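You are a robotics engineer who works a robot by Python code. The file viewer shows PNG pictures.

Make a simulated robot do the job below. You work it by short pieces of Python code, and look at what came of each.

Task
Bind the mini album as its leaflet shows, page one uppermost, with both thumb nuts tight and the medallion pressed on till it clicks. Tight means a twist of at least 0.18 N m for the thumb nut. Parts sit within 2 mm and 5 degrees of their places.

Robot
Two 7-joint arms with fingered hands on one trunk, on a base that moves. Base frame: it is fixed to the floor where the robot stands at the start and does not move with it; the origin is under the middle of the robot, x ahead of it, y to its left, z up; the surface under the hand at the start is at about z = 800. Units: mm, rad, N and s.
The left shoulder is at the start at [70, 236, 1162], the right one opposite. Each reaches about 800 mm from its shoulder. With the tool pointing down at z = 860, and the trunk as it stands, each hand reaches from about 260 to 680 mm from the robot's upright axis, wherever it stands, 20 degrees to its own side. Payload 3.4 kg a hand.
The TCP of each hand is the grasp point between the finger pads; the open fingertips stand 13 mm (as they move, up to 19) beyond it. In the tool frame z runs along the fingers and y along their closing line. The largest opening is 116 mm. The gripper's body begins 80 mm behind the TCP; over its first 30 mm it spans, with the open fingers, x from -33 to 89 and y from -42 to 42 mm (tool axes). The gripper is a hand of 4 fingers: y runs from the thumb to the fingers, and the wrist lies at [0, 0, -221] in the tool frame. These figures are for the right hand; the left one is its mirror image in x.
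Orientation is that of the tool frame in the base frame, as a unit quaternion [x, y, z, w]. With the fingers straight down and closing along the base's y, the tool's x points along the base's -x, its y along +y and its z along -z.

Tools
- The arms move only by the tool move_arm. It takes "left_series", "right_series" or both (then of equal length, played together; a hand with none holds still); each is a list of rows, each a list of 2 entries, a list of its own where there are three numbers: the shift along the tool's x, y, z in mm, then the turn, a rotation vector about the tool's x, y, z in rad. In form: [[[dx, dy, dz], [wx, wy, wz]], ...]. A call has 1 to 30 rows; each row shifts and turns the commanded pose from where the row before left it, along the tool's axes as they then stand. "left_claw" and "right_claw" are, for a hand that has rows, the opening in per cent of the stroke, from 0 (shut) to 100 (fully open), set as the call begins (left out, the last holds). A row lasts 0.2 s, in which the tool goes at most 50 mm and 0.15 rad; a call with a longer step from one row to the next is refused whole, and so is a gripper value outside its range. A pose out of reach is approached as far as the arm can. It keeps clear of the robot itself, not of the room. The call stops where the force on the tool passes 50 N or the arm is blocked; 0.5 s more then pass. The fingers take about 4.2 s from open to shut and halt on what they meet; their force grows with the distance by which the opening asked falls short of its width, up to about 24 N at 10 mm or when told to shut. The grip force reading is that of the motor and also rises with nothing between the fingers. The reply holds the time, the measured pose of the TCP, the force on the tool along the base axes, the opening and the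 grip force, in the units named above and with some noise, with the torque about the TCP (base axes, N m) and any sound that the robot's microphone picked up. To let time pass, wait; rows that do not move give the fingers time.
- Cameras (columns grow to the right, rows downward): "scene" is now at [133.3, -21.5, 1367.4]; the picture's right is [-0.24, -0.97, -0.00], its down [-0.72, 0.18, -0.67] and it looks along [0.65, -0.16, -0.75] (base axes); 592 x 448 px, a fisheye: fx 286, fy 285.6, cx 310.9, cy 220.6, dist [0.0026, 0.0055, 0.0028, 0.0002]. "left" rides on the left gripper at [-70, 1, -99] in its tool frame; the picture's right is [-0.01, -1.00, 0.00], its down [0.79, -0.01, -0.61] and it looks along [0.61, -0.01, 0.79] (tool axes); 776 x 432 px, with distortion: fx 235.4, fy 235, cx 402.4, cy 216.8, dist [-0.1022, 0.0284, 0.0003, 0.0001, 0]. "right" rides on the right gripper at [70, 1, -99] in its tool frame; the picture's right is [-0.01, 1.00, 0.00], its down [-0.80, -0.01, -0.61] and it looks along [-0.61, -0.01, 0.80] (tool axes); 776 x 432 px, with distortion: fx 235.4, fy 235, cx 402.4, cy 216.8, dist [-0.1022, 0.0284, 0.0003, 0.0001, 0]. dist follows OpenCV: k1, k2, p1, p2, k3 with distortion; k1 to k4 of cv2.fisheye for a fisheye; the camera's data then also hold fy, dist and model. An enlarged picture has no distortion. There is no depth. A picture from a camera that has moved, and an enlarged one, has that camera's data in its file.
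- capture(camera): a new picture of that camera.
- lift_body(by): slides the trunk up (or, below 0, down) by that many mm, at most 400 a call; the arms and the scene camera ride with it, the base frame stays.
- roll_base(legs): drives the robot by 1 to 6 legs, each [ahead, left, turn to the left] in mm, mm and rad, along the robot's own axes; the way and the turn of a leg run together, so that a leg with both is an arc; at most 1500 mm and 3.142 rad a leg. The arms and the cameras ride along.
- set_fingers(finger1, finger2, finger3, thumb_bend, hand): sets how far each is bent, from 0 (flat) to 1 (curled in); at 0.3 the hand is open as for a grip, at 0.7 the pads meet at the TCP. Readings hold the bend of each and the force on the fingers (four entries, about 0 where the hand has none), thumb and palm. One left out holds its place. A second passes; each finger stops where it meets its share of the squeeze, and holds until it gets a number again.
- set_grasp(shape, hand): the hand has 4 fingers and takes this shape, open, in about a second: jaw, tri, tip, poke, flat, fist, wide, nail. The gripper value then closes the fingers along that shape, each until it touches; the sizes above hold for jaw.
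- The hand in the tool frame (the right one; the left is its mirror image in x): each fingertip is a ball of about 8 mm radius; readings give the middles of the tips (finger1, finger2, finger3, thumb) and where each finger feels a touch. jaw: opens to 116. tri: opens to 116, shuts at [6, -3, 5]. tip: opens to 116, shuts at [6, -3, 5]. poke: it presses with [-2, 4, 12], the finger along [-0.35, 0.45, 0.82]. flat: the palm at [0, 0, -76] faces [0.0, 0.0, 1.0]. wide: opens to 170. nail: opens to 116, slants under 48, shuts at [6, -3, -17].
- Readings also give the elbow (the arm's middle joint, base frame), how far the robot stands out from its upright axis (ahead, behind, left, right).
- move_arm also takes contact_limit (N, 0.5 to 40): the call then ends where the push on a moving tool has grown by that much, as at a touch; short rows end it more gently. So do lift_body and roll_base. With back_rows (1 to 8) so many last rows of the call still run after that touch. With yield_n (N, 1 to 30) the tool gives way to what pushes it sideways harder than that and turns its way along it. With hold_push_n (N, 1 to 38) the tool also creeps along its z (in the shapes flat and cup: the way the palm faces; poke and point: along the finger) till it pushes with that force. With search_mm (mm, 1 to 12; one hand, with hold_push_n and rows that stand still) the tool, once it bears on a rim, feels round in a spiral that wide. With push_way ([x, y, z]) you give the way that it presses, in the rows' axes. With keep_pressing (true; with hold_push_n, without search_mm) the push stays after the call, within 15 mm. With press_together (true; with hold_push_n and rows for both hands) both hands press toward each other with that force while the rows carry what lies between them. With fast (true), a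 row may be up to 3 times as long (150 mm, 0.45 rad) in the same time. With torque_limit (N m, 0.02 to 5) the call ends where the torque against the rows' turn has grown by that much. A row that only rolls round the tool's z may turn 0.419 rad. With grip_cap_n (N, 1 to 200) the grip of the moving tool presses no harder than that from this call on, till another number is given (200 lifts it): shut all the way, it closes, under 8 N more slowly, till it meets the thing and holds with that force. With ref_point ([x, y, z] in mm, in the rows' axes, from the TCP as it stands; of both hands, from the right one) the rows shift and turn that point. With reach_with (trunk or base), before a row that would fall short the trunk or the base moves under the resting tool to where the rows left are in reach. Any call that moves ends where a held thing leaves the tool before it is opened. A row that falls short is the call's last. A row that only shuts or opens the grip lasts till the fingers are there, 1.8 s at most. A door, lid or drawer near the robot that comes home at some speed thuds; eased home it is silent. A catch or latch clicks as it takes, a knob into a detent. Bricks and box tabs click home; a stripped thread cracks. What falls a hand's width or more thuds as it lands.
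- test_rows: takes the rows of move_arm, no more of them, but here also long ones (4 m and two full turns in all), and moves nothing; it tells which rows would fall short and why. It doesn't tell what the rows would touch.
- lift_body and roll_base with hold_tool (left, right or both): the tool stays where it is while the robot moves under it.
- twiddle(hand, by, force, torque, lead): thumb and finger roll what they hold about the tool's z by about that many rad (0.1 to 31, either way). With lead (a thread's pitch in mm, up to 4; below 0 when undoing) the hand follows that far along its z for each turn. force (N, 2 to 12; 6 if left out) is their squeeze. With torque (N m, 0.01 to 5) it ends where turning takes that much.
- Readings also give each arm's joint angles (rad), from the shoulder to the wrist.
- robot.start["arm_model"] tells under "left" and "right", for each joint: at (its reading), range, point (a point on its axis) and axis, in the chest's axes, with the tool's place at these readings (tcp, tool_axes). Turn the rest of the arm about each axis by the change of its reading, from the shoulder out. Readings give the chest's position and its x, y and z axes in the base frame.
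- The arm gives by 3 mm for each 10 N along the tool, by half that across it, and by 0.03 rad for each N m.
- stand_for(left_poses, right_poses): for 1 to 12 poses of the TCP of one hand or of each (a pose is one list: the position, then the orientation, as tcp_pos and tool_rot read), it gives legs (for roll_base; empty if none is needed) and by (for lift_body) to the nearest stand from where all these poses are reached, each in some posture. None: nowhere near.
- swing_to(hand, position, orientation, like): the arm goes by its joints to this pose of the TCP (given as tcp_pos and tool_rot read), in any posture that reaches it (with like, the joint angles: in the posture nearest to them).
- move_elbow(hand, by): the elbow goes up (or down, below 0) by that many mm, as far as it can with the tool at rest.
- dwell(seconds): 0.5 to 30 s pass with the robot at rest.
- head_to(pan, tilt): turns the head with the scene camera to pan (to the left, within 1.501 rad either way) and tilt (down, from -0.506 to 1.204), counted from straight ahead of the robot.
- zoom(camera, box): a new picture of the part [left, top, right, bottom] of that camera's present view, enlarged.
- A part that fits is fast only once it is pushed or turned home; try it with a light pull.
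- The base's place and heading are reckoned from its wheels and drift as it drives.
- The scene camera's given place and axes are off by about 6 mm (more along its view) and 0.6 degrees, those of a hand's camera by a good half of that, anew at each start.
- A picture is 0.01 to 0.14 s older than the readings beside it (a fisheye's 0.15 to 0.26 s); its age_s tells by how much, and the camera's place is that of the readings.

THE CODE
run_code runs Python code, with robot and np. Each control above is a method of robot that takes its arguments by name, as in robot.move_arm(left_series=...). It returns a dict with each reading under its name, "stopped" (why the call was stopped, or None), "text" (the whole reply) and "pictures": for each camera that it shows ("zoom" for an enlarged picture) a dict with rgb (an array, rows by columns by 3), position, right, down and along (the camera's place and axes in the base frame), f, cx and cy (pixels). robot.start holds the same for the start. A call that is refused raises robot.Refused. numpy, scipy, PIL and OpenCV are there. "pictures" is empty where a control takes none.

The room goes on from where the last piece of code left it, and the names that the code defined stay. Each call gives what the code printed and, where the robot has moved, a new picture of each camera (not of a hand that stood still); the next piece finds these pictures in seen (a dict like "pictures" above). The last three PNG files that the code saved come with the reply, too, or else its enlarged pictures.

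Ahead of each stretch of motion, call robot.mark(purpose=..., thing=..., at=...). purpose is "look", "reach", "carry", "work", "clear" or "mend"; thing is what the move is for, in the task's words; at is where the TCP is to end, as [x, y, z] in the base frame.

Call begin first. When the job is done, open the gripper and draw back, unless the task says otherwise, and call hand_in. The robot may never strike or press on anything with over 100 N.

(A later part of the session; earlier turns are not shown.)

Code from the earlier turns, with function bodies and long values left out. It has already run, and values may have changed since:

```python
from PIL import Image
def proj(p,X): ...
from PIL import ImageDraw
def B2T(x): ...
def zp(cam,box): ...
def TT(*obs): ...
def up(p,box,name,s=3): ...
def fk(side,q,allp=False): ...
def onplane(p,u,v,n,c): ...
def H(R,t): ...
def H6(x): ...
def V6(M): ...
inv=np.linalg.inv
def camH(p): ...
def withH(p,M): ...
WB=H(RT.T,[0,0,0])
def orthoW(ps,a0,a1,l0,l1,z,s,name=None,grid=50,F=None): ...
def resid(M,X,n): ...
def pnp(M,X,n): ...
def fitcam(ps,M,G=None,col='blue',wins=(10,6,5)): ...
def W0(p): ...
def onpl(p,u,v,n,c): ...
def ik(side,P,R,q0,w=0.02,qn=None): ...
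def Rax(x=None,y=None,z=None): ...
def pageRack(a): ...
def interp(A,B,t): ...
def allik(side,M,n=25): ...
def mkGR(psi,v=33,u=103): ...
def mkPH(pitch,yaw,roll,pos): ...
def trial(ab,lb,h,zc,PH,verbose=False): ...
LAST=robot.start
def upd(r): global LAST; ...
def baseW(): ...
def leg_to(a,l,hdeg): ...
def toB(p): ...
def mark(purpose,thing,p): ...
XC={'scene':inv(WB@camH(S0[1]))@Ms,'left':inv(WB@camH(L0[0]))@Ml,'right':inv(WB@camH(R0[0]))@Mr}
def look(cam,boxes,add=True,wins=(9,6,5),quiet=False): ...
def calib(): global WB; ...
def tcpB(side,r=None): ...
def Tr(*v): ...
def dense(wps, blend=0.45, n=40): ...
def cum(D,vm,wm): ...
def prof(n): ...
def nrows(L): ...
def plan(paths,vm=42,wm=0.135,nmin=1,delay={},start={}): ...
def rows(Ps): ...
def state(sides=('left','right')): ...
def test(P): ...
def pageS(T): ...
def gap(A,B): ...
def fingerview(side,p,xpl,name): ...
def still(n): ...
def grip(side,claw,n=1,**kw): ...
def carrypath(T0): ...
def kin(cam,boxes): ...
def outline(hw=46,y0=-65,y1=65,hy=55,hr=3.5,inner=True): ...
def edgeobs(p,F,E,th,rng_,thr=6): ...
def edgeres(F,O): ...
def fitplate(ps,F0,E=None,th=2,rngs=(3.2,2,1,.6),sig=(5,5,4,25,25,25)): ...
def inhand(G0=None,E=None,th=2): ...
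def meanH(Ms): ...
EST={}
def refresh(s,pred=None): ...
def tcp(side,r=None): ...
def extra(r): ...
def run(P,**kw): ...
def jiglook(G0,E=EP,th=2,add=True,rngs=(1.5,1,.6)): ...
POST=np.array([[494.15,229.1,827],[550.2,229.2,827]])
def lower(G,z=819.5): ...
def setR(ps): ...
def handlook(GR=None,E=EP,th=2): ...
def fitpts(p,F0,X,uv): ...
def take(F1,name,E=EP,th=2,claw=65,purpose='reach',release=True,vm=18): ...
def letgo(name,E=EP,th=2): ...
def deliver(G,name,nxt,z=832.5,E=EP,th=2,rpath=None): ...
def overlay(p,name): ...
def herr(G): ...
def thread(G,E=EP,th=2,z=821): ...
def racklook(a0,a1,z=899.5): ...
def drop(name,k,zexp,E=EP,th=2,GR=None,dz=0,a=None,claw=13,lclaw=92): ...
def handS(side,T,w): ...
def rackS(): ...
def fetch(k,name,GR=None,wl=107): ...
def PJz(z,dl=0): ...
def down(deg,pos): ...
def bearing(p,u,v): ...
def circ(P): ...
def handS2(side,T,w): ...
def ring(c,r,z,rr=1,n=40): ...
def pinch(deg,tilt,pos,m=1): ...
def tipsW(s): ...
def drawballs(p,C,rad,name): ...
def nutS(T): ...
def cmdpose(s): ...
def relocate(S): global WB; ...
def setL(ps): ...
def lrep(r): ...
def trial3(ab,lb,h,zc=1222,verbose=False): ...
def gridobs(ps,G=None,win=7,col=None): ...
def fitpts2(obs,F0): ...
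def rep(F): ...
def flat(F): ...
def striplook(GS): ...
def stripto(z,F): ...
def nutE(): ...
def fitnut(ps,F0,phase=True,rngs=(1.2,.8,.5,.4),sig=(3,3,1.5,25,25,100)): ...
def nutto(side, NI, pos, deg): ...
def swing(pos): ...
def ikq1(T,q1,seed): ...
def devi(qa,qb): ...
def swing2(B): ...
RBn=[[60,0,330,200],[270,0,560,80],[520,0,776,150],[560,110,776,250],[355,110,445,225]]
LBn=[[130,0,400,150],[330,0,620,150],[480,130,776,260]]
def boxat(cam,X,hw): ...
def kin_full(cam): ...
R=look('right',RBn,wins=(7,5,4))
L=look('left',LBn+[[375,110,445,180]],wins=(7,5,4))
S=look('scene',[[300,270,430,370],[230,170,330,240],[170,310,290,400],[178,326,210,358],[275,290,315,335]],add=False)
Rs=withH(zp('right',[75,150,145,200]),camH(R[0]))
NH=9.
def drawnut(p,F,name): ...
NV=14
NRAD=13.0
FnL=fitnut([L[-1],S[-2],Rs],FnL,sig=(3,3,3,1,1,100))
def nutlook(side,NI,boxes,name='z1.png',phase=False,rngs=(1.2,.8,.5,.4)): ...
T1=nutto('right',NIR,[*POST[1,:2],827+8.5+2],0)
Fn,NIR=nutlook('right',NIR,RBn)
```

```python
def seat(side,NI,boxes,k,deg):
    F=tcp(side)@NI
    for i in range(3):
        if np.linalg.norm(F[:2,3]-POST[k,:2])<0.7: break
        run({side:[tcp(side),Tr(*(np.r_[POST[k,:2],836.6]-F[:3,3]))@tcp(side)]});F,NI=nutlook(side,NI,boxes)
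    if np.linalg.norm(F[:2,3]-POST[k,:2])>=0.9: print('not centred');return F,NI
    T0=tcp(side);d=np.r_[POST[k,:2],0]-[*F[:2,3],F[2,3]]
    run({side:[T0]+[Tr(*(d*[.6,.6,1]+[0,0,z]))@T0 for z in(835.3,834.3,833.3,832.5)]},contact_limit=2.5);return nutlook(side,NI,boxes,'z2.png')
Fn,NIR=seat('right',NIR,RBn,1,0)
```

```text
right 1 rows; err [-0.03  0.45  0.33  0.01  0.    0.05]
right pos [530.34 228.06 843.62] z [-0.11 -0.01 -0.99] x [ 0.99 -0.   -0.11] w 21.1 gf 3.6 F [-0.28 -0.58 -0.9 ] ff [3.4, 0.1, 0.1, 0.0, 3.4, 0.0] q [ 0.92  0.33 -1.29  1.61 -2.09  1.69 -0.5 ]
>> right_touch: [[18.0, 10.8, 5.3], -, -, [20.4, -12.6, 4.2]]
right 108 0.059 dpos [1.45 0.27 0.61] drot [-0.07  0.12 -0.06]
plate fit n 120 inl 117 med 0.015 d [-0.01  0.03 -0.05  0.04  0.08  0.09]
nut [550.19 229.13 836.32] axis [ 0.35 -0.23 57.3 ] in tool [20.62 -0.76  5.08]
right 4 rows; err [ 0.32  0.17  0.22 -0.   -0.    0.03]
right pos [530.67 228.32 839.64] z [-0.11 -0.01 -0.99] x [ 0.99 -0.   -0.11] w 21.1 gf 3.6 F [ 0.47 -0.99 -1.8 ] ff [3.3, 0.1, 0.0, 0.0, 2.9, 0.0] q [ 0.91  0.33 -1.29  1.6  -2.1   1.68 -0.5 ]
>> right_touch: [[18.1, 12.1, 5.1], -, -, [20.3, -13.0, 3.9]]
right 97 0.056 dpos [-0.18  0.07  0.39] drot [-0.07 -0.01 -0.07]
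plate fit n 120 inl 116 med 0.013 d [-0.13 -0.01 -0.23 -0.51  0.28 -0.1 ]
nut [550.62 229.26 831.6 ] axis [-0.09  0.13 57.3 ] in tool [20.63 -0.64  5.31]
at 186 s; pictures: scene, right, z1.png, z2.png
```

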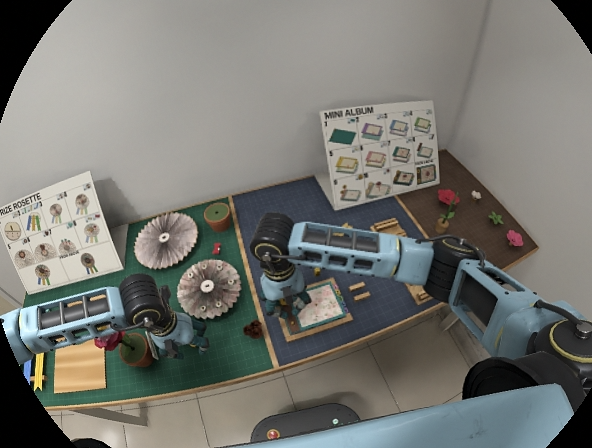

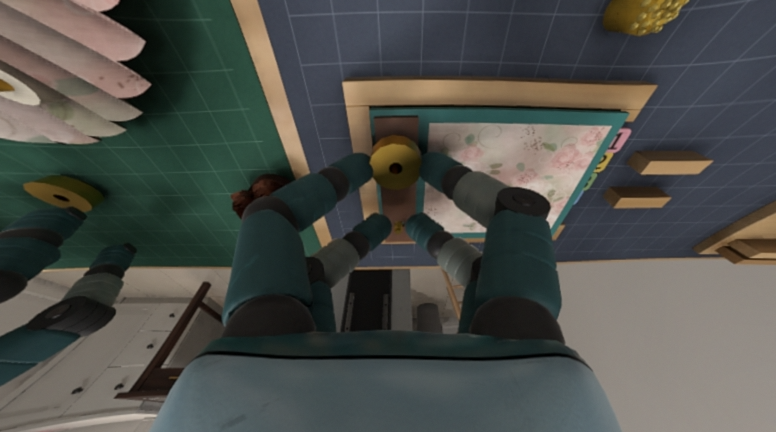

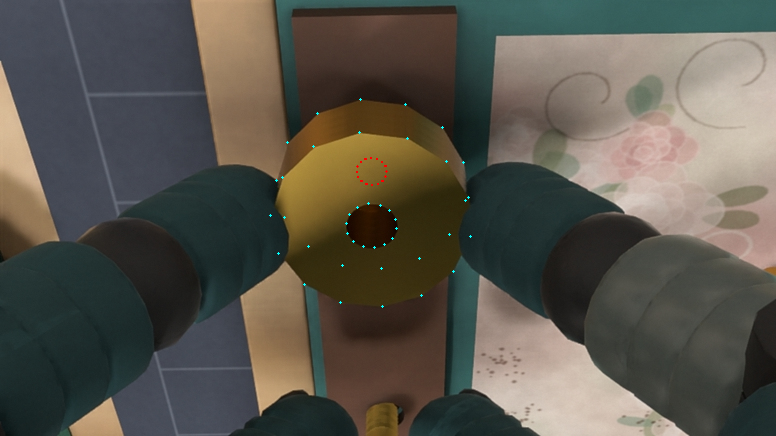

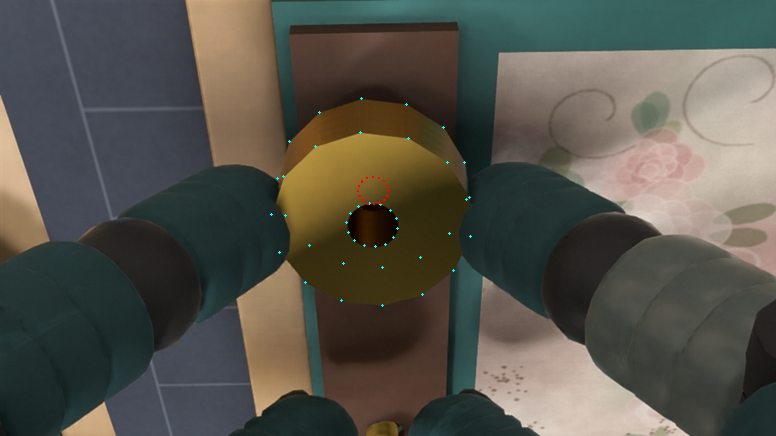

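```python
mark('work','thumb nut',tcp('right')[:3,3]-[0,0,4])
r=upd(robot.twiddle(hand='right',by=3.14,force=6,lead=1.0,torque=0.1));extra(r);refresh('right');state(['right']);print(r['right_fingertips'],r['right_torque'],r['time_s'])
Fprev=Fn
R=look('right',RBn,wins=(7,5,4),add=False);setR(R);Fn=fitnut(R[-1:],Tr(0,0,-.5)@Fprev,sig=(.5,.5,3,3,3,100));print(Fn[:3,3],(inv(tcp('right'))@Fn)[:3,3]);drawnut(R[-1],Fn,'z1.png')
```

```text
STOPPED: the twist at the wrist rose to the torque asked for
>> right_touch: [-, -, -, [17.4, -19.0, 5.1]]
>> fingers rolled: 0.524
>> strokes: 2
>> stopped: the twist at the wrist rose to the torque asked for
right pos [532.04 231.07 840.78] z [-0.1  -0.01 -0.99] x [ 0.86 -0.5  -0.08] w 32.5 gf 0.1 F [ 2.06  2.65 -0.2 ] ff [0.0, 0.1, 0.0, 0.0, 3.3, 0.0] q [ 0.87  0.32 -1.25  1.61 -2.15  1.7   0.01]
[[19.1, 22.7, 4.3], [-20.4, 23.2, 4.4], [-19.2, -22.9, 5.1], [19.0, -24.7, 5.1]] [0.01, -0.01, 0.0] 197.1
right 50 0.045 dpos [-0.26 -0.   -0.54] drot [ 0.06  0.02 -0.02]
plate fit n 132 inl 130 med 0.013 d [-0.76  0.52  0.55  0.01 -0.07 -0.49]
[550.16 228.46 831.65] [18.41 -7.    6.58]
at 197 s; pictures: scene, right, z1.png
```

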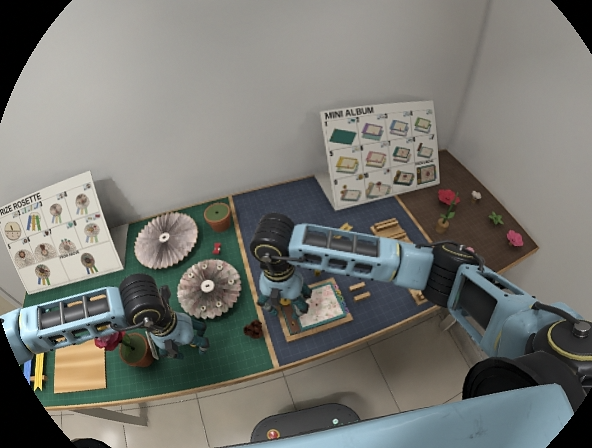

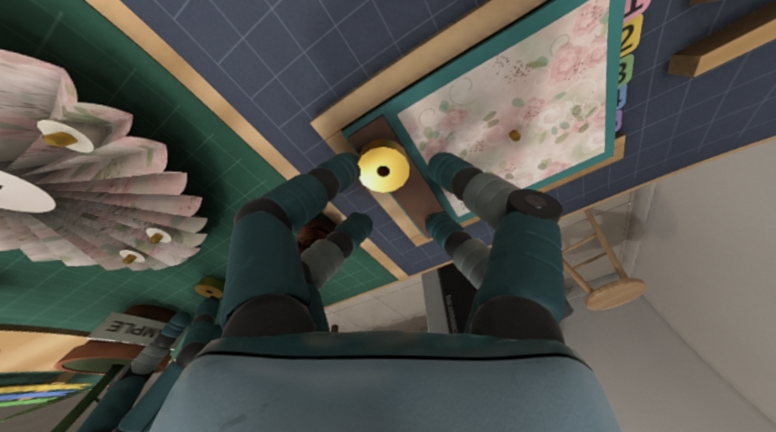

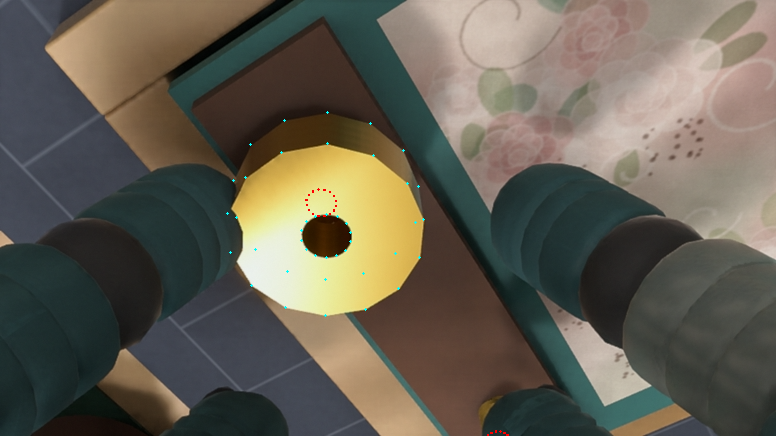

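```python
def hd(side): T=tcp(side);return np.degrees(np.arctan2(T[1,0],T[0,0]))
def roll(side,ang,step,dz=0,pre=[],post=[],px=19,py=0,lift=0,**kw):
    m=1 if side=='right' else -1;n=nrows(abs(ang)/step);w=prof(n)/prof(n).sum();zs=dz*w
    if lift: zs[:2]-=lift/2;zs[-2:]+=lift/2
    rw=pre+[[[0,0,round(float(z),3)],[0,0,round(float(ang*k),4)]] for k,z in zip(w,zs)]+post
    ref=[m*px,py,0];T=tcp(side)
    for s,v in rw: T=T@Tr(*ref)@H6(np.r_[s,v])@inv(Tr(*ref))
    r=upd(robot.move_arm(**{side+'_series':rw},ref_point=ref,**kw));refresh(side,None if r['stopped'] else T);state([side]);extra(r);print('heading',round(hd(side),1),'rows',len(rw));return r
def nuttq(side,k):
    F=WB[:3,:3]@np.array(LAST.get(side+'_mean force') or LAST[side+'_force']);t=WB[:3,:3]@np.array(LAST[side+'_torque']);d=(tcp(side)[:3,3]-POST[k])/1000
    return round(float(t[2]+np.cross(d,F)[2]),3),t,F
RBt=[[0,0,300,200],[250,0,560,110],[500,0,776,200],[0,150,240,330],[560,150,776,330],[355,110,445,225]]
def nutcheck(side,k,zg,name='z1.png'):
    ps=look(side,RBt,wins=(7,5,4),add=False);(setR if side=='right' else setL)(ps)
    F=fitnut(ps[-1:],Tr(*POST[k,:2],zg),sig=(2,2,3,3,3,100),rngs=(1.5,1,.6,.4));print('nut',F[:3,3],'in tool',(inv(tcp(side))@F)[:3,3],'tool z',tcp(side)[:2,2]*57.3);drawnut(ps[-1],F,name);return F
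Tc=cmdpose('right');T1=pinch(-30,0,[*POST[1,:2],833.5]);print(Tc[:3,3],tcp('right')[:3,3])
mark('work','thumb nut',T1[:3,3])
run({'right':[Tc,interp(Tc,T1,.5),T1]})
Fn=nutcheck('right',1,831.6)
```

```text
[531.17 229.5  840.67] [531.47 231.66 840.12]
right 2 rows; err [-0.24 -0.14 -0.09 -0.18 -0.15  0.  ]
right pos [533.76 238.94 838.59] z [-0. -0. -1.] x [ 0.87 -0.5  -0.  ] w 31.3 gf 0.1 F [ 0.14  0.4  -0.4 ] ff [0.0, 0.0, 0.0, 0.0, 0.0, 0.0] q [ 0.86  0.33 -1.28  1.68 -2.23  1.66  0.07]
right 123 0.055 dpos [-0.19  1.42  0.08] drot [ 0.    0.02 -0.16]
plate fit n 136 inl 135 med 0.009 d [-0.76 -0.24  0.   -0.05 -0.01  1.26]
nut [549.69 228.76 831.6 ] in tool [19.93  1.73  7.13] tool z [-0.39 -0.17]
at 198 s; pictures: scene, right, z1.png
```

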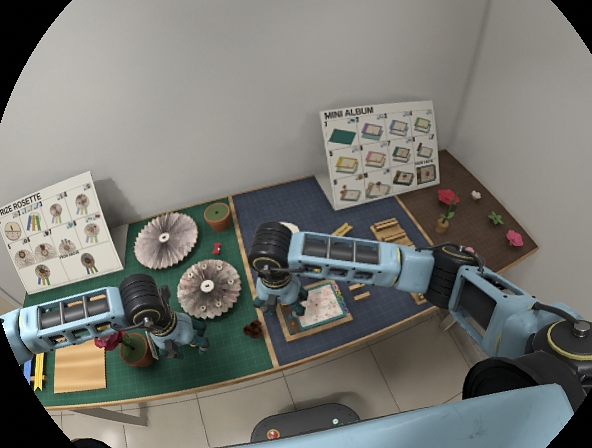

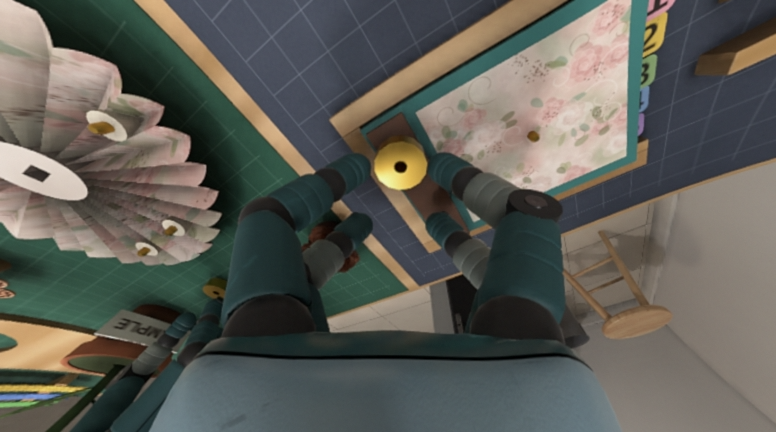

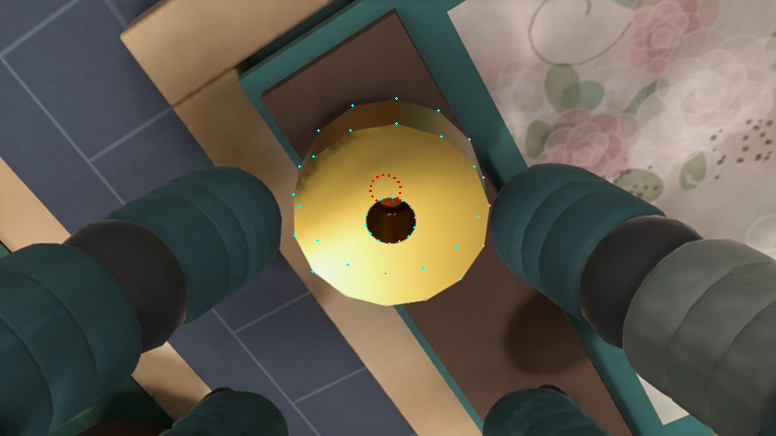

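```python
def regrip(side,F,cap=10,zoff=6.0):
    m=1 if side=='right' else -1;d=(inv(tcp(side))@F)[:3,3]-[m*19.2,0,zoff];T=tcp(side)@Tr(*d)
    r=upd(robot.move_arm(**{side+'_series':[[[round(float(v),2) for v in d],[0,0,0]]]+still(3),side+'_claw':0},grip_cap_n=cap));EST[side]=inv(WB)@T;state([side]);extra(r);print(r[side+'_fingertips'])
regrip('right',Fn)
r=roll('right',2.7,0.22,dz=0.4,px=19.2,torque_limit=0.12);print(nuttq('right',1))
Fn=nutcheck('right',1,831.1)
```

```text
right pos [533.09 238.36 837.69] z [-0.01 -0.   -1.  ] x [ 0.87 -0.5  -0.  ] w 18.6 gf 0.1 F [-0.02 -1.12 -0.3 ] ff [0.0, 0.0, 0.1, 0.0, 0.0, 0.0] q [ 0.86  0.34 -1.28  1.68 -2.23  1.65  0.06]
[[19.4, 19.0, 4.1], [-19.4, 9.3, 3.8], [-19.5, -9.7, 4.0], [18.8, -20.8, 5.1]]
Traceback (most recent call last):
  File "code118", line 6, in <module>
    r=roll('right',2.7,0.22,dz=0.4,px=19.2,torque_limit=0.12);print(nuttq('right',1))
  File "code117", line 9, in roll
    r=upd(robot.move_arm(**{side+'_series':rw},ref_point=ref,**kw));refresh(side,None if r['stopped'] else T);state([side]);extra(r);print('heading',round(hd(side),1),'rows',len(rw));return r
          ~~~~~~~~~~~~~~^^^^^^^^^^^^^^^^^^^^^^^^^^^^^^^^^^^^^^^^^^
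Refused: row 3 steps farther than a row can; nothing moved
at 200 s; pictures: scene, right
```

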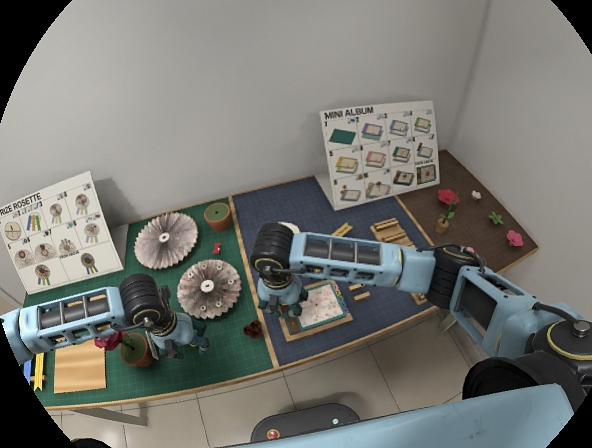

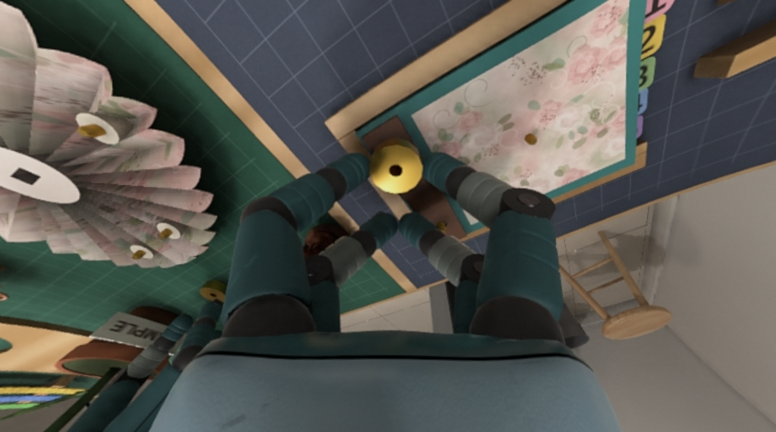

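```python
r=upd(robot.dwell(seconds=0.6));state(['right']);extra(r);print(r['right_fingertips'])
```

```text
right pos [533.09 238.36 837.69] z [-0.01 -0.   -1.  ] x [ 0.87 -0.5  -0.  ] w 15.0 gf 10.0 F [0.37 0.4  0.3 ] ff [7.6, 0.0, 0.0, 0.0, 8.0, 0.0] q [ 0.86  0.34 -1.28  1.68 -2.23  1.65  0.06]
>> right_touch: [[18.2, 11.0, 4.5], -, -, [19.1, -12.5, 4.3]]
[[19.6, 18.2, 4.2], [-18.4, 5.9, 4.0], [-18.9, -5.8, 3.4], [18.9, -17.3, 4.1]]
at 201 s; pictures: scene
```

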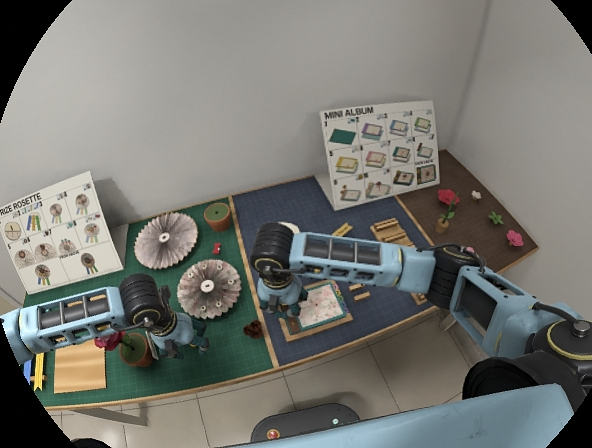

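```python
r=roll('right',2.7,0.148,dz=0.4,px=19.2,torque_limit=0.12);print(nuttq('right',1))
Fn=nutcheck('right',1,831.1)
```

```text
right pos [568.82 227.22 836.39] z [-0. -0. -1.] x [-1.    0.08  0.  ] w 14.6 gf 10.2 F [-1.28  3.15  0.  ] ff [10.0, 0.0, 0.0, 0.0, 7.3, 0.1] q [ 0.71  0.23 -1.02  1.54 -2.43  1.75  2.54]
>> right_touch: [[18.8, 11.7, 4.0], -, -, [19.5, -12.4, 4.2]]
heading 175.2 rows 21
(0.036, array([ 0.05,  0.03, -0.02]), array([-1.28,  3.15,  0.  ]))
right 165 0.079 dpos [ 1.2  -0.32  0.57] drot [ 0.03  0.1  -0.09]
plate fit n 129 inl 118 med 0.023 d [-0.13 -0.33 -0.03  0.01  0.08 -0.97]
nut [550.34 228.85 831.07] in tool [19.29  0.11  4.49] tool z [-0.16 -0.1 ]
at 205 s; pictures: scene, right, z1.png
```

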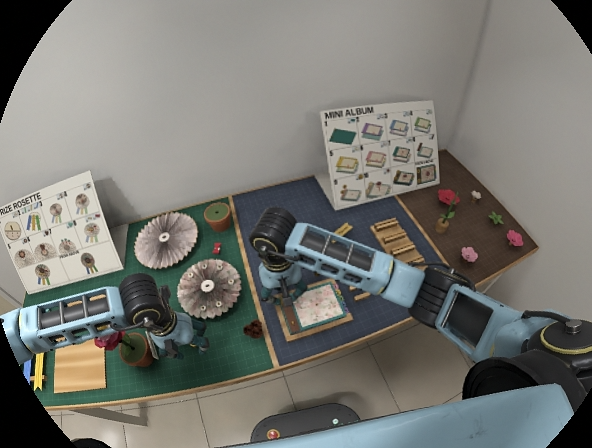

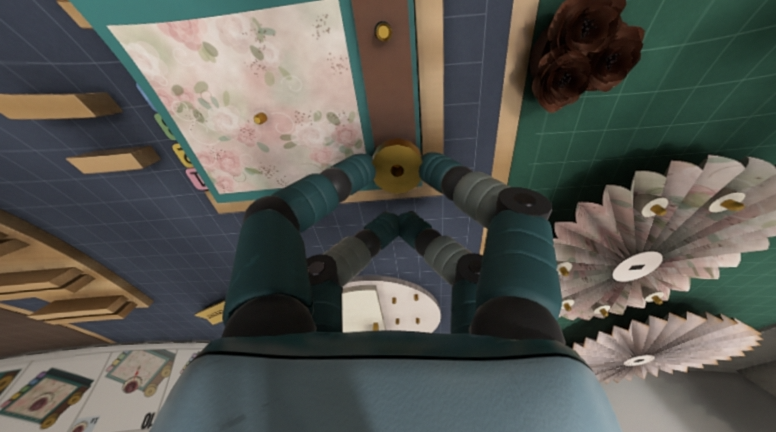

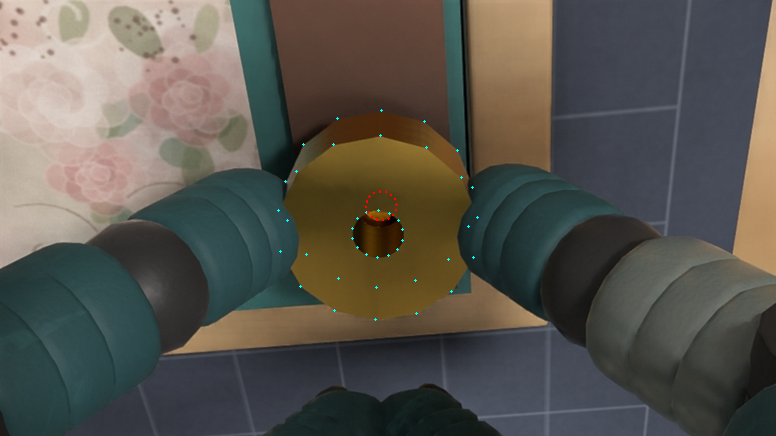

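```python
def regrip(side,F,cap=10,zoff=6.3,n=6):
    m=1 if side=='right' else -1;d=(inv(tcp(side))@F)[:3,3]-[m*19.2,0,zoff];T=tcp(side)@Tr(*d)
    r=upd(robot.move_arm(**{side+'_series':[[[round(float(v),2) for v in d],[0,0,0]]]+still(n),side+'_claw':0},grip_cap_n=cap));EST[side]=inv(WB)@T;state([side]);extra(r)
def windback(side,ang,k,zg):
    r=upd(robot.move_arm(**{side+'_series':still(1),side+'_claw':30}))
    roll(side,-ang,0.32,px=19.2,pre=[[[0,0,-4],[0,0,0]]],fast=True)
    return nutcheck(side,k,zg,'z2.png')
Fn=windback('right',5.0,1,831.1)
if np.abs((inv(tcp('right'))@Fn)[:2,3]-[19.2,0]).max()<3.5:
    regrip('right',Fn)
    r=roll('right',5.0,0.2,dz=0.8,px=19.2,torque_limit=0.15,fast=True);print(nuttq('right',1))
    Fn=nutcheck('right',1,830.1)
```

```text
right pos [553.64 209.26 840.08] z [-0. -0. -1.] x [-0.2   0.98 -0.  ] w 33.6 gf 0.1 F [ 0.32  0.49 -0.5 ] ff [0.0, 0.0, 0.0, 0.1, 0.0, 0.1] q [ 1.25  0.43 -1.69  1.66 -1.89  1.35 -2.17]
heading 101.8 rows 19
right 153 0.04 dpos [ 1.01 -1.07  0.54] drot [ 0.02 -0.03 -0.03]
plate fit n 135 inl 134 med 0.011 d [ 0.04 -0.32 -0.16  0.02 -0.04 -0.86]
nut [550.49 228.91 830.94] in tool [20.9   1.4   9.75] tool z [-0.17 -0.19]
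right pos [554.46 210.14 837.29] z [-0. -0. -1.] x [-0.21  0.98 -0.  ] w 14.6 gf 6.4 F [-0.09 -0.04 -0.2 ] ff [4.7, 0.0, 0.0, 0.0, 5.3, 0.0] q [ 1.25  0.42 -1.7   1.64 -1.89  1.35 -2.18]
>> right_touch: [[20.3, 12.2, 4.2], -, -, [17.1, -14.7, 5.5]]
right pos [569.3  227.57 836.38] z [-0. -0. -1.] x [-1.    0.08  0.  ] w 13.4 gf 9.7 F [-0.24  1.44 -0.1 ] ff [9.7, 0.0, 0.1, 0.0, 8.8, 0.0] q [ 0.71  0.22 -1.02  1.54 -2.42  1.75  2.53]
>> right_touch: [[18.5, 11.5, 4.8], -, -, [18.3, -12.2, 4.8]]
heading 175.4 rows 27
(0.017, array([ 0.  , -0.03, -0.01]), array([-0.24,  1.44, -0.1 ]))
right 165 0.077 dpos [1.19 0.18 0.24] drot [ 0.04  0.05 -0.16]
plate fit n 130 inl 123 med 0.019 d [0.06 0.45 0.31 0.   0.09 0.35]
nut [550.41 229.65 830.41] in tool [19.13 -0.01  5.99] tool z [-0.28  0.12]
at 219 s; pictures: scene, z2.png, z1.png
```

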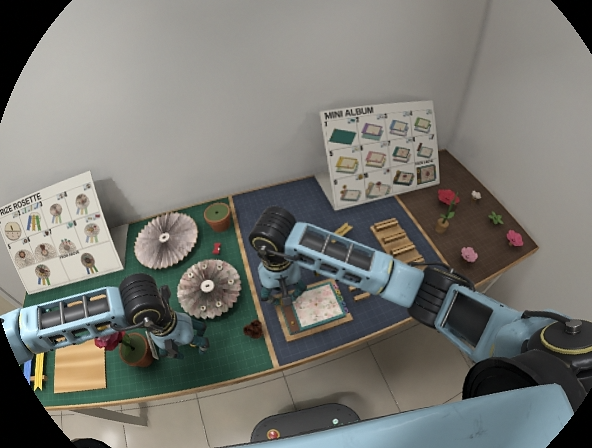

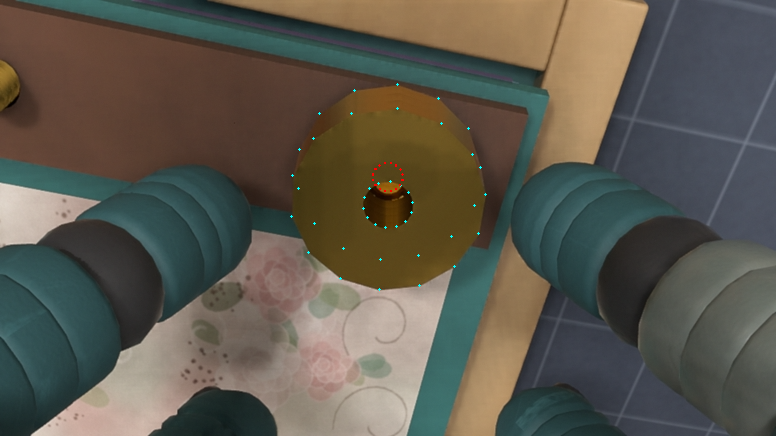

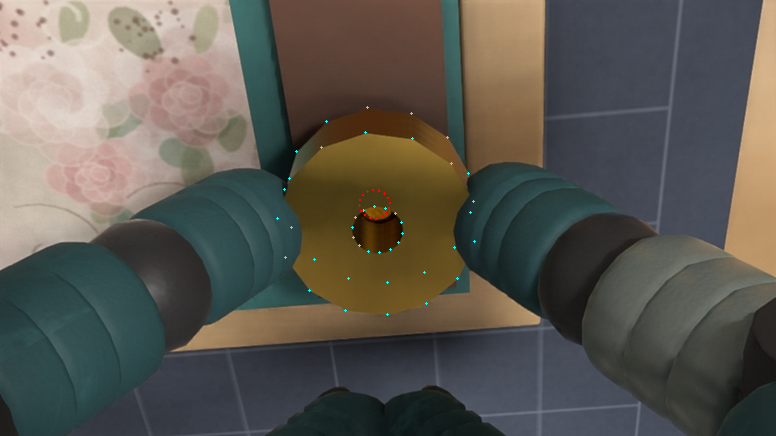

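```python
def stroke(side,k,F,ang=5.45):
    m=1 if side=='right' else -1
    F=windback(side,ang,k,F[2,3])
    if LAST['stopped'] or np.abs((inv(tcp(side))@F)[:2,3]-[m*19.2,0]).max()>3.5: print('HALT');return F,False
    regrip(side,F)
    r=roll(side,ang,0.21,dz=ang/6.283,px=19.2,torque_limit=0.12,fast=True);print(nuttq(side,k))
    return nutcheck(side,k,F[2,3]-ang/6.283),not r['stopped']
for i in range(2):
    Fn,ok=stroke('right',1,Fn)
    if not ok: break
```

```text
right pos [561.77 214.55 841.18] z [-0. -0. -1.] x [-0.61  0.79  0.  ] w 35.5 gf 0.1 F [0.9  0.21 0.6 ] ff [0.0, 0.1, 0.0, 0.0, 0.0, 0.0] q [ 1.29  0.39 -1.73  1.61 -1.85  1.33 -2.63]
heading 127.8 rows 20
right 142 0.051 dpos [ 1.86 -0.07  0.11] drot [-0.04  0.03 -0.19]
plate fit n 135 inl 135 med 0.014 d [ 0.2   0.37 -0.16  0.1  -0.05  0.17]
nut [550.55 229.57 830.25] in tool [19.24  0.14 11.21] tool z [-0.1  -0.25]
right pos [562.35 214.44 836.6 ] z [-0. -0. -1.] x [-0.61  0.79 -0.  ] w 14.0 gf 9.6 F [-0.36  0.05  0.4 ] ff [7.9, 0.1, 0.0, 0.0, 7.7, 0.0] q [ 1.28  0.39 -1.73  1.6  -1.86  1.32 -2.64]
>> right_touch: [[19.3, 11.0, 6.1], -, -, [19.2, -12.6, 3.8]]
right pos [569.5  227.81 835.54] z [-0. -0. -1.] x [-1.    0.08  0.  ] w 13.0 gf 10.0 F [-2.24 -0.18 -0.3 ] ff [9.9, 0.0, 0.0, 0.0, 9.7, 0.0] q [ 0.72  0.22 -1.02  1.53 -2.42  1.75  2.53]
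>> right_touch: [[19.7, 11.8, 5.1], -, -, [18.2, -12.5, 3.7]]
heading 175.5 rows 28
(-0.007, array([ 0.02, -0.01,  0.  ]), array([-2.24, -0.18, -0.3 ]))
right 167 0.076 dpos [ 1.47 -0.24  0.13] drot [ 0.07  0.11 -0.13]
plate fit n 131 inl 124 med 0.016 d [0.28 0.23 0.87 0.26 0.07 2.42]
nut [550.52 229.52 830.26] in tool [19.9  -0.16  5.4 ] tool z [-0.35 -0.14]
right pos [562.71 214.23 839.62] z [-0. -0. -1.] x [-0.61  0.79 -0.  ] w 35.2 gf 0.0 F [-0.01 -0.67  0.1 ] ff [0.0, 0.0, 0.0, 0.0, 0.1, 0.0] q [ 1.29  0.39 -1.73  1.6  -1.85  1.33 -2.63]
heading 127.7 rows 20
right 139 0.052 dpos [ 0.12 -0.32 -0.39] drot [ 0.05 -0.03 -0.03]
plate fit n 136 inl 133 med 0.013 d [ 0.18  0.41 -0.86  0.11 -0.06 -0.87]
nut [550.53 229.61 829.4 ] in tool [19.74  0.22  9.83] tool z [-0.16 -0.38]
right pos [562.27 214.45 835.76] z [-0.   -0.01 -1.  ] x [-0.61  0.79 -0.  ] w 13.5 gf 10.1 F [-0.77 -0.48  0.8 ] ff [7.9, 0.0, 0.1, 0.0, 8.9, 0.0] q [ 1.28  0.38 -1.74  1.59 -1.85  1.32 -2.63]
>> right_touch: [[18.1, 12.4, 4.6], -, -, [18.8, -12.6, 3.9]]
right pos [569.32 228.13 835.39] z [-0. -0. -1.] x [-1.    0.08  0.  ] w 13.5 gf 9.8 F [-2.62 -1.25  0.8 ] ff [9.3, 0.0, 0.0, 0.0, 9.5, 0.0] q [ 0.72  0.22 -1.03  1.53 -2.42  1.74  2.53]
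>> right_touch: [[17.8, 11.9, 4.6], -, -, [18.2, -12.8, 4.1]]
heading 175.5 rows 28
(-0.016, array([0.03, 0.  , 0.01]), array([-2.62, -1.25,  0.8 ]))
right 169 0.079 dpos [ 2.74 -0.32 -0.67] drot [-0.06  0.12 -0.05]
plate fit n 125 inl 120 med 0.015 d [-0.01  0.44  1.34 -0.   -0.41  1.34]
nut [550.2  229.61 829.87] in tool [20.54 -0.37  6.2 ] tool z [-0.34 -0.04]
at 247 s; pictures: scene, z2.png, z1.png
```

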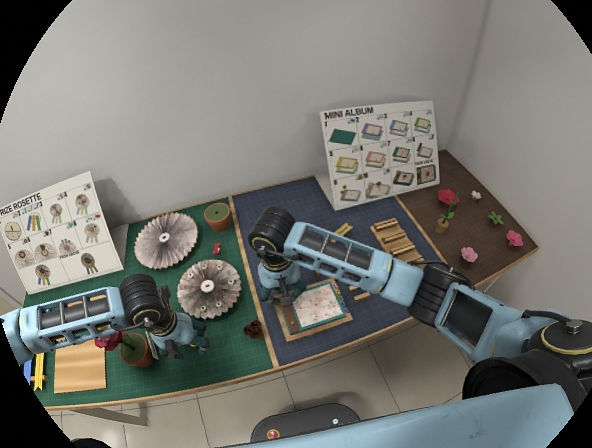

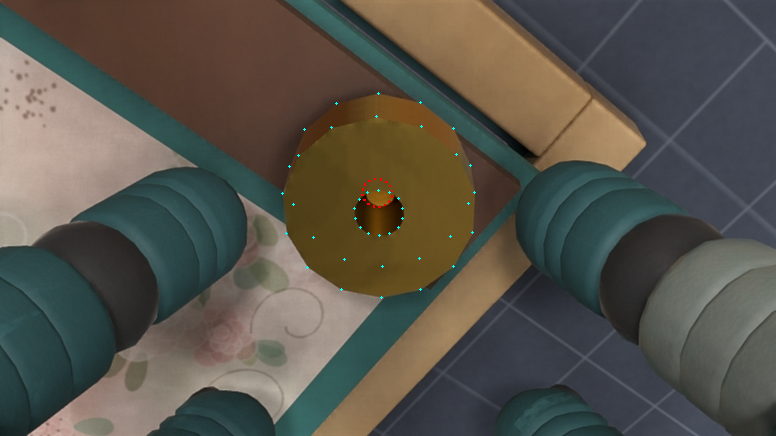

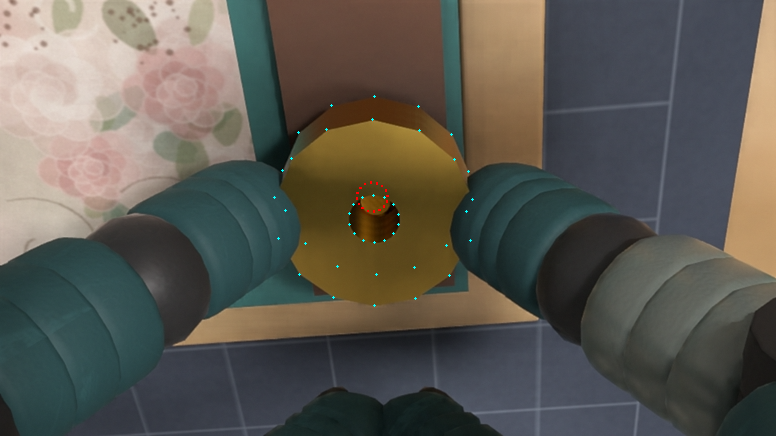

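```python
Fn[2,3]=828.55
Fn,ok=stroke('right',1,Fn)
```

```text
right pos [563.49 214.66 840.6 ] z [-0. -0. -1.] x [-0.61  0.79 -0.  ] w 34.6 gf 0.0 F [ 1.16 -0.11  0.1 ] ff [0.0, 0.1, 0.0, 0.0, 0.0, 0.0] q [ 1.29  0.39 -1.73  1.6  -1.84  1.33 -2.64]
heading 127.9 rows 20
right 143 0.053 dpos [0.61 0.36 0.14] drot [ 0.07 -0.03 -0.04]
plate fit n 136 inl 136 med 0.013 d [ 0.28  0.39 -0.04  0.06 -0.1   1.27]
nut [550.48 229.66 828.51] in tool [20.03 -1.1  11.77] tool z [-0.18 -0.43]
right pos [562.28 214.54 834.89] z [-0.   -0.01 -1.  ] x [-0.61  0.79 -0.  ] w 14.5 gf 10.3 F [ 0.12 -0.94 -0.9 ] ff [8.1, 0.1, 0.1, 0.0, 8.3, 0.0] q [ 1.29  0.38 -1.74  1.6  -1.85  1.32 -2.63]
>> right_touch: [[18.5, 12.2, 4.7], -, -, [19.3, -11.6, 4.5]]
right pos [569.48 228.32 833.69] z [-0.   -0.01 -1.  ] x [-1.    0.08  0.  ] w 14.5 gf 9.9 F [-2.09 -1.88  0.  ] ff [8.1, 0.0, 0.2, 0.1, 10.1, 0.1] q [ 0.71  0.22 -1.02  1.53 -2.43  1.75  2.54]
>> right_touch: [[17.4, 11.7, 5.0], -, -, [19.3, -13.2, 4.0]]
heading 175.5 rows 28
(0.032, array([-0.  ,  0.03,  0.07]), array([-2.09, -1.88,  0.  ]))
right 166 0.08 dpos [ 0.49 -0.61 -0.47] drot [ 0.05  0.09 -0.16]
plate fit n 129 inl 126 med 0.016 d [0.22 0.54 0.16 0.01 0.07 0.83]
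nut [550.41 229.78 827.8 ] in tool [18.79 -0.19  6.2 ] tool z [-0.32 -0.29]
at 261 s; pictures: scene, z2.png, z1.png
```

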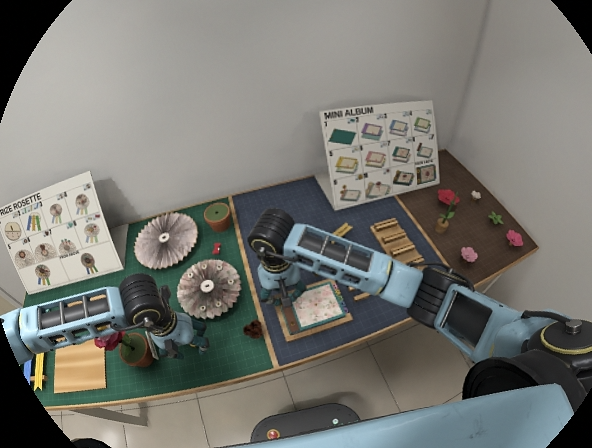

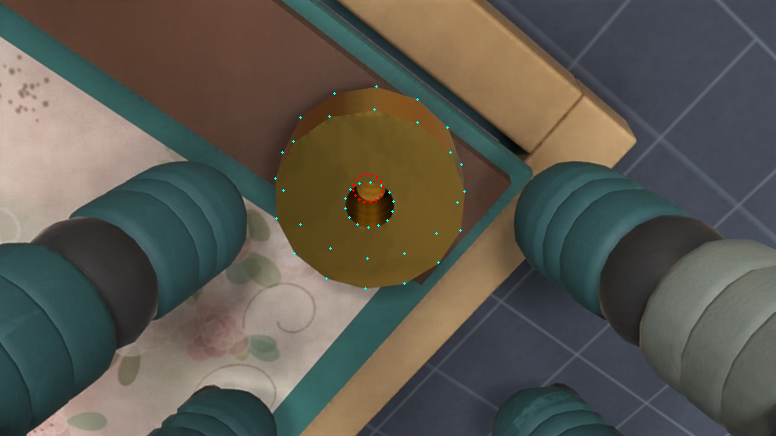

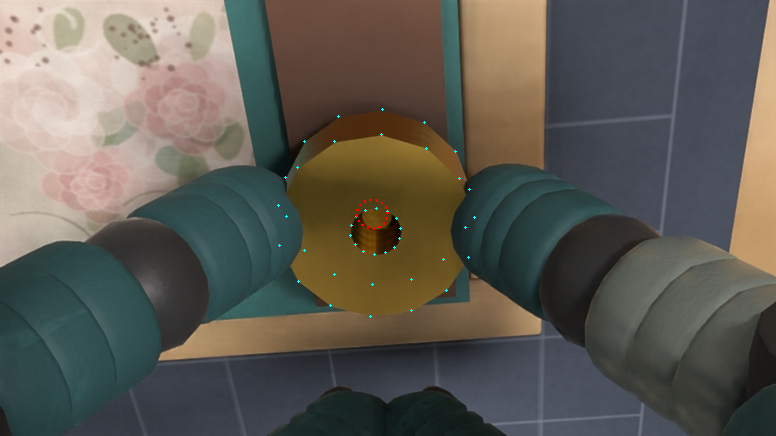

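```python
Fn=windback('right',4.0,1,827.65)
regrip('right',Fn,cap=20,zoff=6.0,n=7)
print('before',nuttq('right',1))
r=roll('right',3.9,0.14,dz=0.3,px=19.2,torque_limit=0.1);print(nuttq('right',1),r['right_fingertips'])
Fn=nutcheck('right',1,827.3)
```

```text
right pos [536.71 216.44 838.83] z [-0.   -0.01 -1.  ] x [ 0.71  0.7  -0.01] w 35.4 gf 0.0 F [-0.14 -0.18  0.3 ] ff [0.0, 0.1, 0.1, 0.1, 0.0, 0.1] q [ 1.19  0.43 -1.64  1.71 -1.95  1.4  -1.13]
heading 44.8 rows 16
right 168 0.052 dpos [-0.39  0.13  0.48] drot [-0.03  0.01 -0.05]
plate fit n 134 inl 133 med 0.013 d [ 0.46  0.42 -0.05  0.14 -0.02  0.52]
nut [550.67 229.73 827.6 ] in tool [19.22  0.87 11.75] tool z [-0.1  -0.29]
right pos [537.06 216.23 833.7 ] z [-0.   -0.01 -1.  ] x [ 0.71  0.7  -0.  ] w 14.9 gf 20.5 F [-1.1   1.14 -0.4 ] ff [16.1, 0.1, 0.1, 0.0, 17.3, 0.0] q [ 1.18  0.43 -1.65  1.7  -1.96  1.39 -1.14]
>> right_touch: [[17.8, 11.8, 3.7], -, -, [19.1, -11.6, 4.5]]
before (0.029, array([0.01, 0.04, 0.04]), array([-0.44,  0.4 ,  0.12]))
STOPPED: stopped in row 15 (right hand): the torque grew by the amount asked; the commanded pose is now the measured one
right pos [538.94 245.39 832.14] z [-0.01 -0.01 -1.  ] x [ 0.54 -0.84  0.  ] w 14.6 gf 20.4 F [ 0.33 -1.62  0.1 ] ff [19.9, 0.0, 0.1, 0.1, 18.6, 0.1] q [ 0.99  0.32 -1.43  1.62 -2.12  1.55  0.59]
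>> right_touch: [[17.6, 12.5, 4.3], -, -, [18.9, -11.8, 3.4]]
>> stopped in row 15 (right hand): the torque grew by the amount asked; the commanded pose is now the measured one
heading -57.6 rows 30
(0.073, array([0.01, 0.08, 0.06]), array([ 0.33, -1.62,  0.1 ])) [[19.5, 17.1, 4.3], [-19.4, 4.9, 3.6], [-18.7, -5.2, 3.0], [18.2, -17.2, 3.5]]
right 82 0.067 dpos [0.24 0.28 0.97] drot [ 0.05  0.08 -0.04]
plate fit n 127 inl 117 med 0.019 d [ 0.05 -0.2   0.33  0.04  0.04  0.35]
nut [550.47 229.03 827.63] in tool [20.03 -0.03  4.74] tool z [-0.44 -0.3 ]
at 271 s; pictures: scene, right, z2.png, z1.png
```

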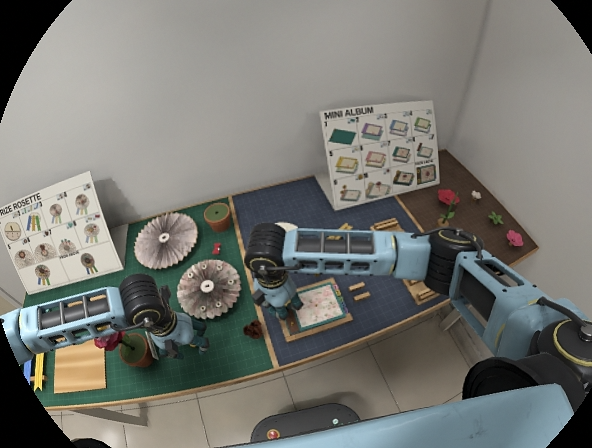

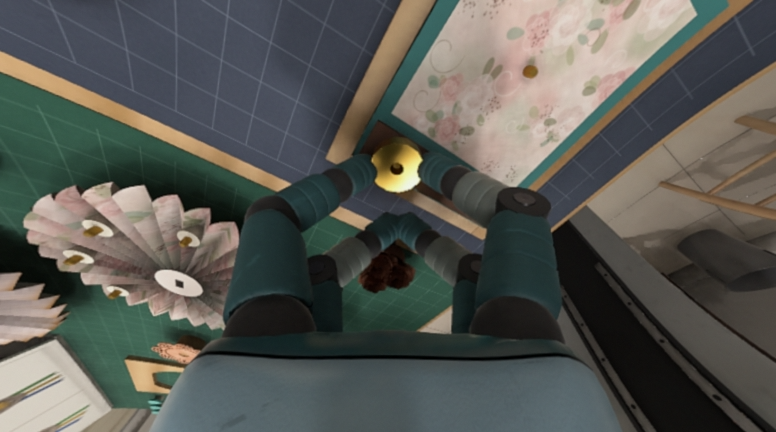

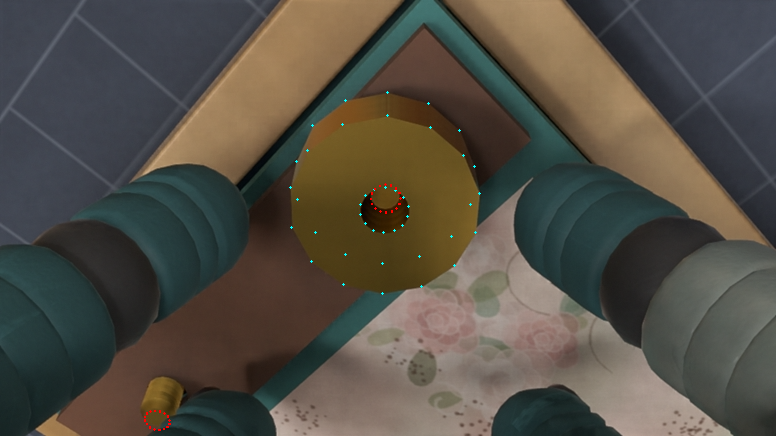

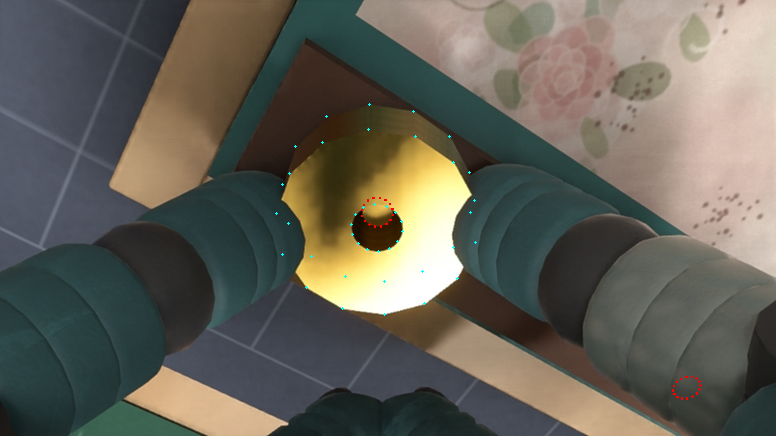

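```python
def tighten(side,k,target=0.25,maxang=1.9):
    tq=nuttq(side,k)[0];tot=0;slope=1.0
    while tq<target and tot<maxang:
        ang=float(np.clip((target+0.03-tq)/slope,0.05,0.4))
        r=roll(side,ang,0.07,px=19.2,post=still(3),torque_limit=float(max(0.08,target+0.08-tq)));tot+=ang
        t2,t,F=nuttq(side,k);print('TWIST',t2,t,F,r[side+'_fingertips'])
        if 'crack' in r['text']: break
        slope=max(0.25,(t2-tq)/ang);tq=t2
    return tq
tq=tighten('right',1,maxang=0.9)
Fn=nutcheck('right',1,827.3)
```

```text
right pos [542.93 247.54 832.78] z [-0.01 -0.01 -1.  ] x [ 0.36 -0.93  0.  ] w 14.6 gf 19.9 F [-1.36 -3.2  -0.8 ] ff [21.2, 0.1, 0.1, 0.0, 19.1, 0.0] q [ 0.97  0.31 -1.41  1.6  -2.13  1.57  0.78]
>> right_touch: [[18.2, 12.5, 4.4], -, -, [19.0, -12.0, 4.3]]
heading -69.2 rows 8
TWIST 0.233 [0.03 0.03 0.2 ] [-0.92 -2.14 -0.06] [[19.5, 17.1, 4.3], [-19.4, 4.9, 3.6], [-18.7, -5.2, 3.0], [18.2, -17.2, 3.5]]
right pos [543.59 247.46 832.64] z [-0.01 -0.01 -1.  ] x [ 0.3  -0.95  0.  ] w 14.5 gf 19.9 F [ 1.58  0.64 -0.5 ] ff [20.0, 0.0, 0.0, 0.0, 20.5, 0.0] q [ 0.97  0.31 -1.4   1.6  -2.14  1.57  0.83]
>> right_touch: [[17.9, 12.4, 4.1], -, -, [18.5, -13.2, 3.8]]
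heading -72.4 rows 6
TWIST 0.317 [0.04 0.04 0.32] [ 0.44 -0.69 -0.03] [[19.5, 17.1, 4.3], [-19.4, 4.9, 3.6], [-18.7, -5.2, 3.0], [19.0, -17.7, 4.3]]
right 89 0.064 dpos [0.24 0.53 0.05] drot [ 0.03  0.01 -0.12]
plate fit n 118 inl 114 med 0.024 d [ 0.   -0.27  0.27  0.05  0.04  0.43]
nut [550.41 228.94 827.57] in tool [20.09 -0.55  5.09] tool z [-0.36 -0.49]
at 277 s; pictures: scene, right, z1.png
```

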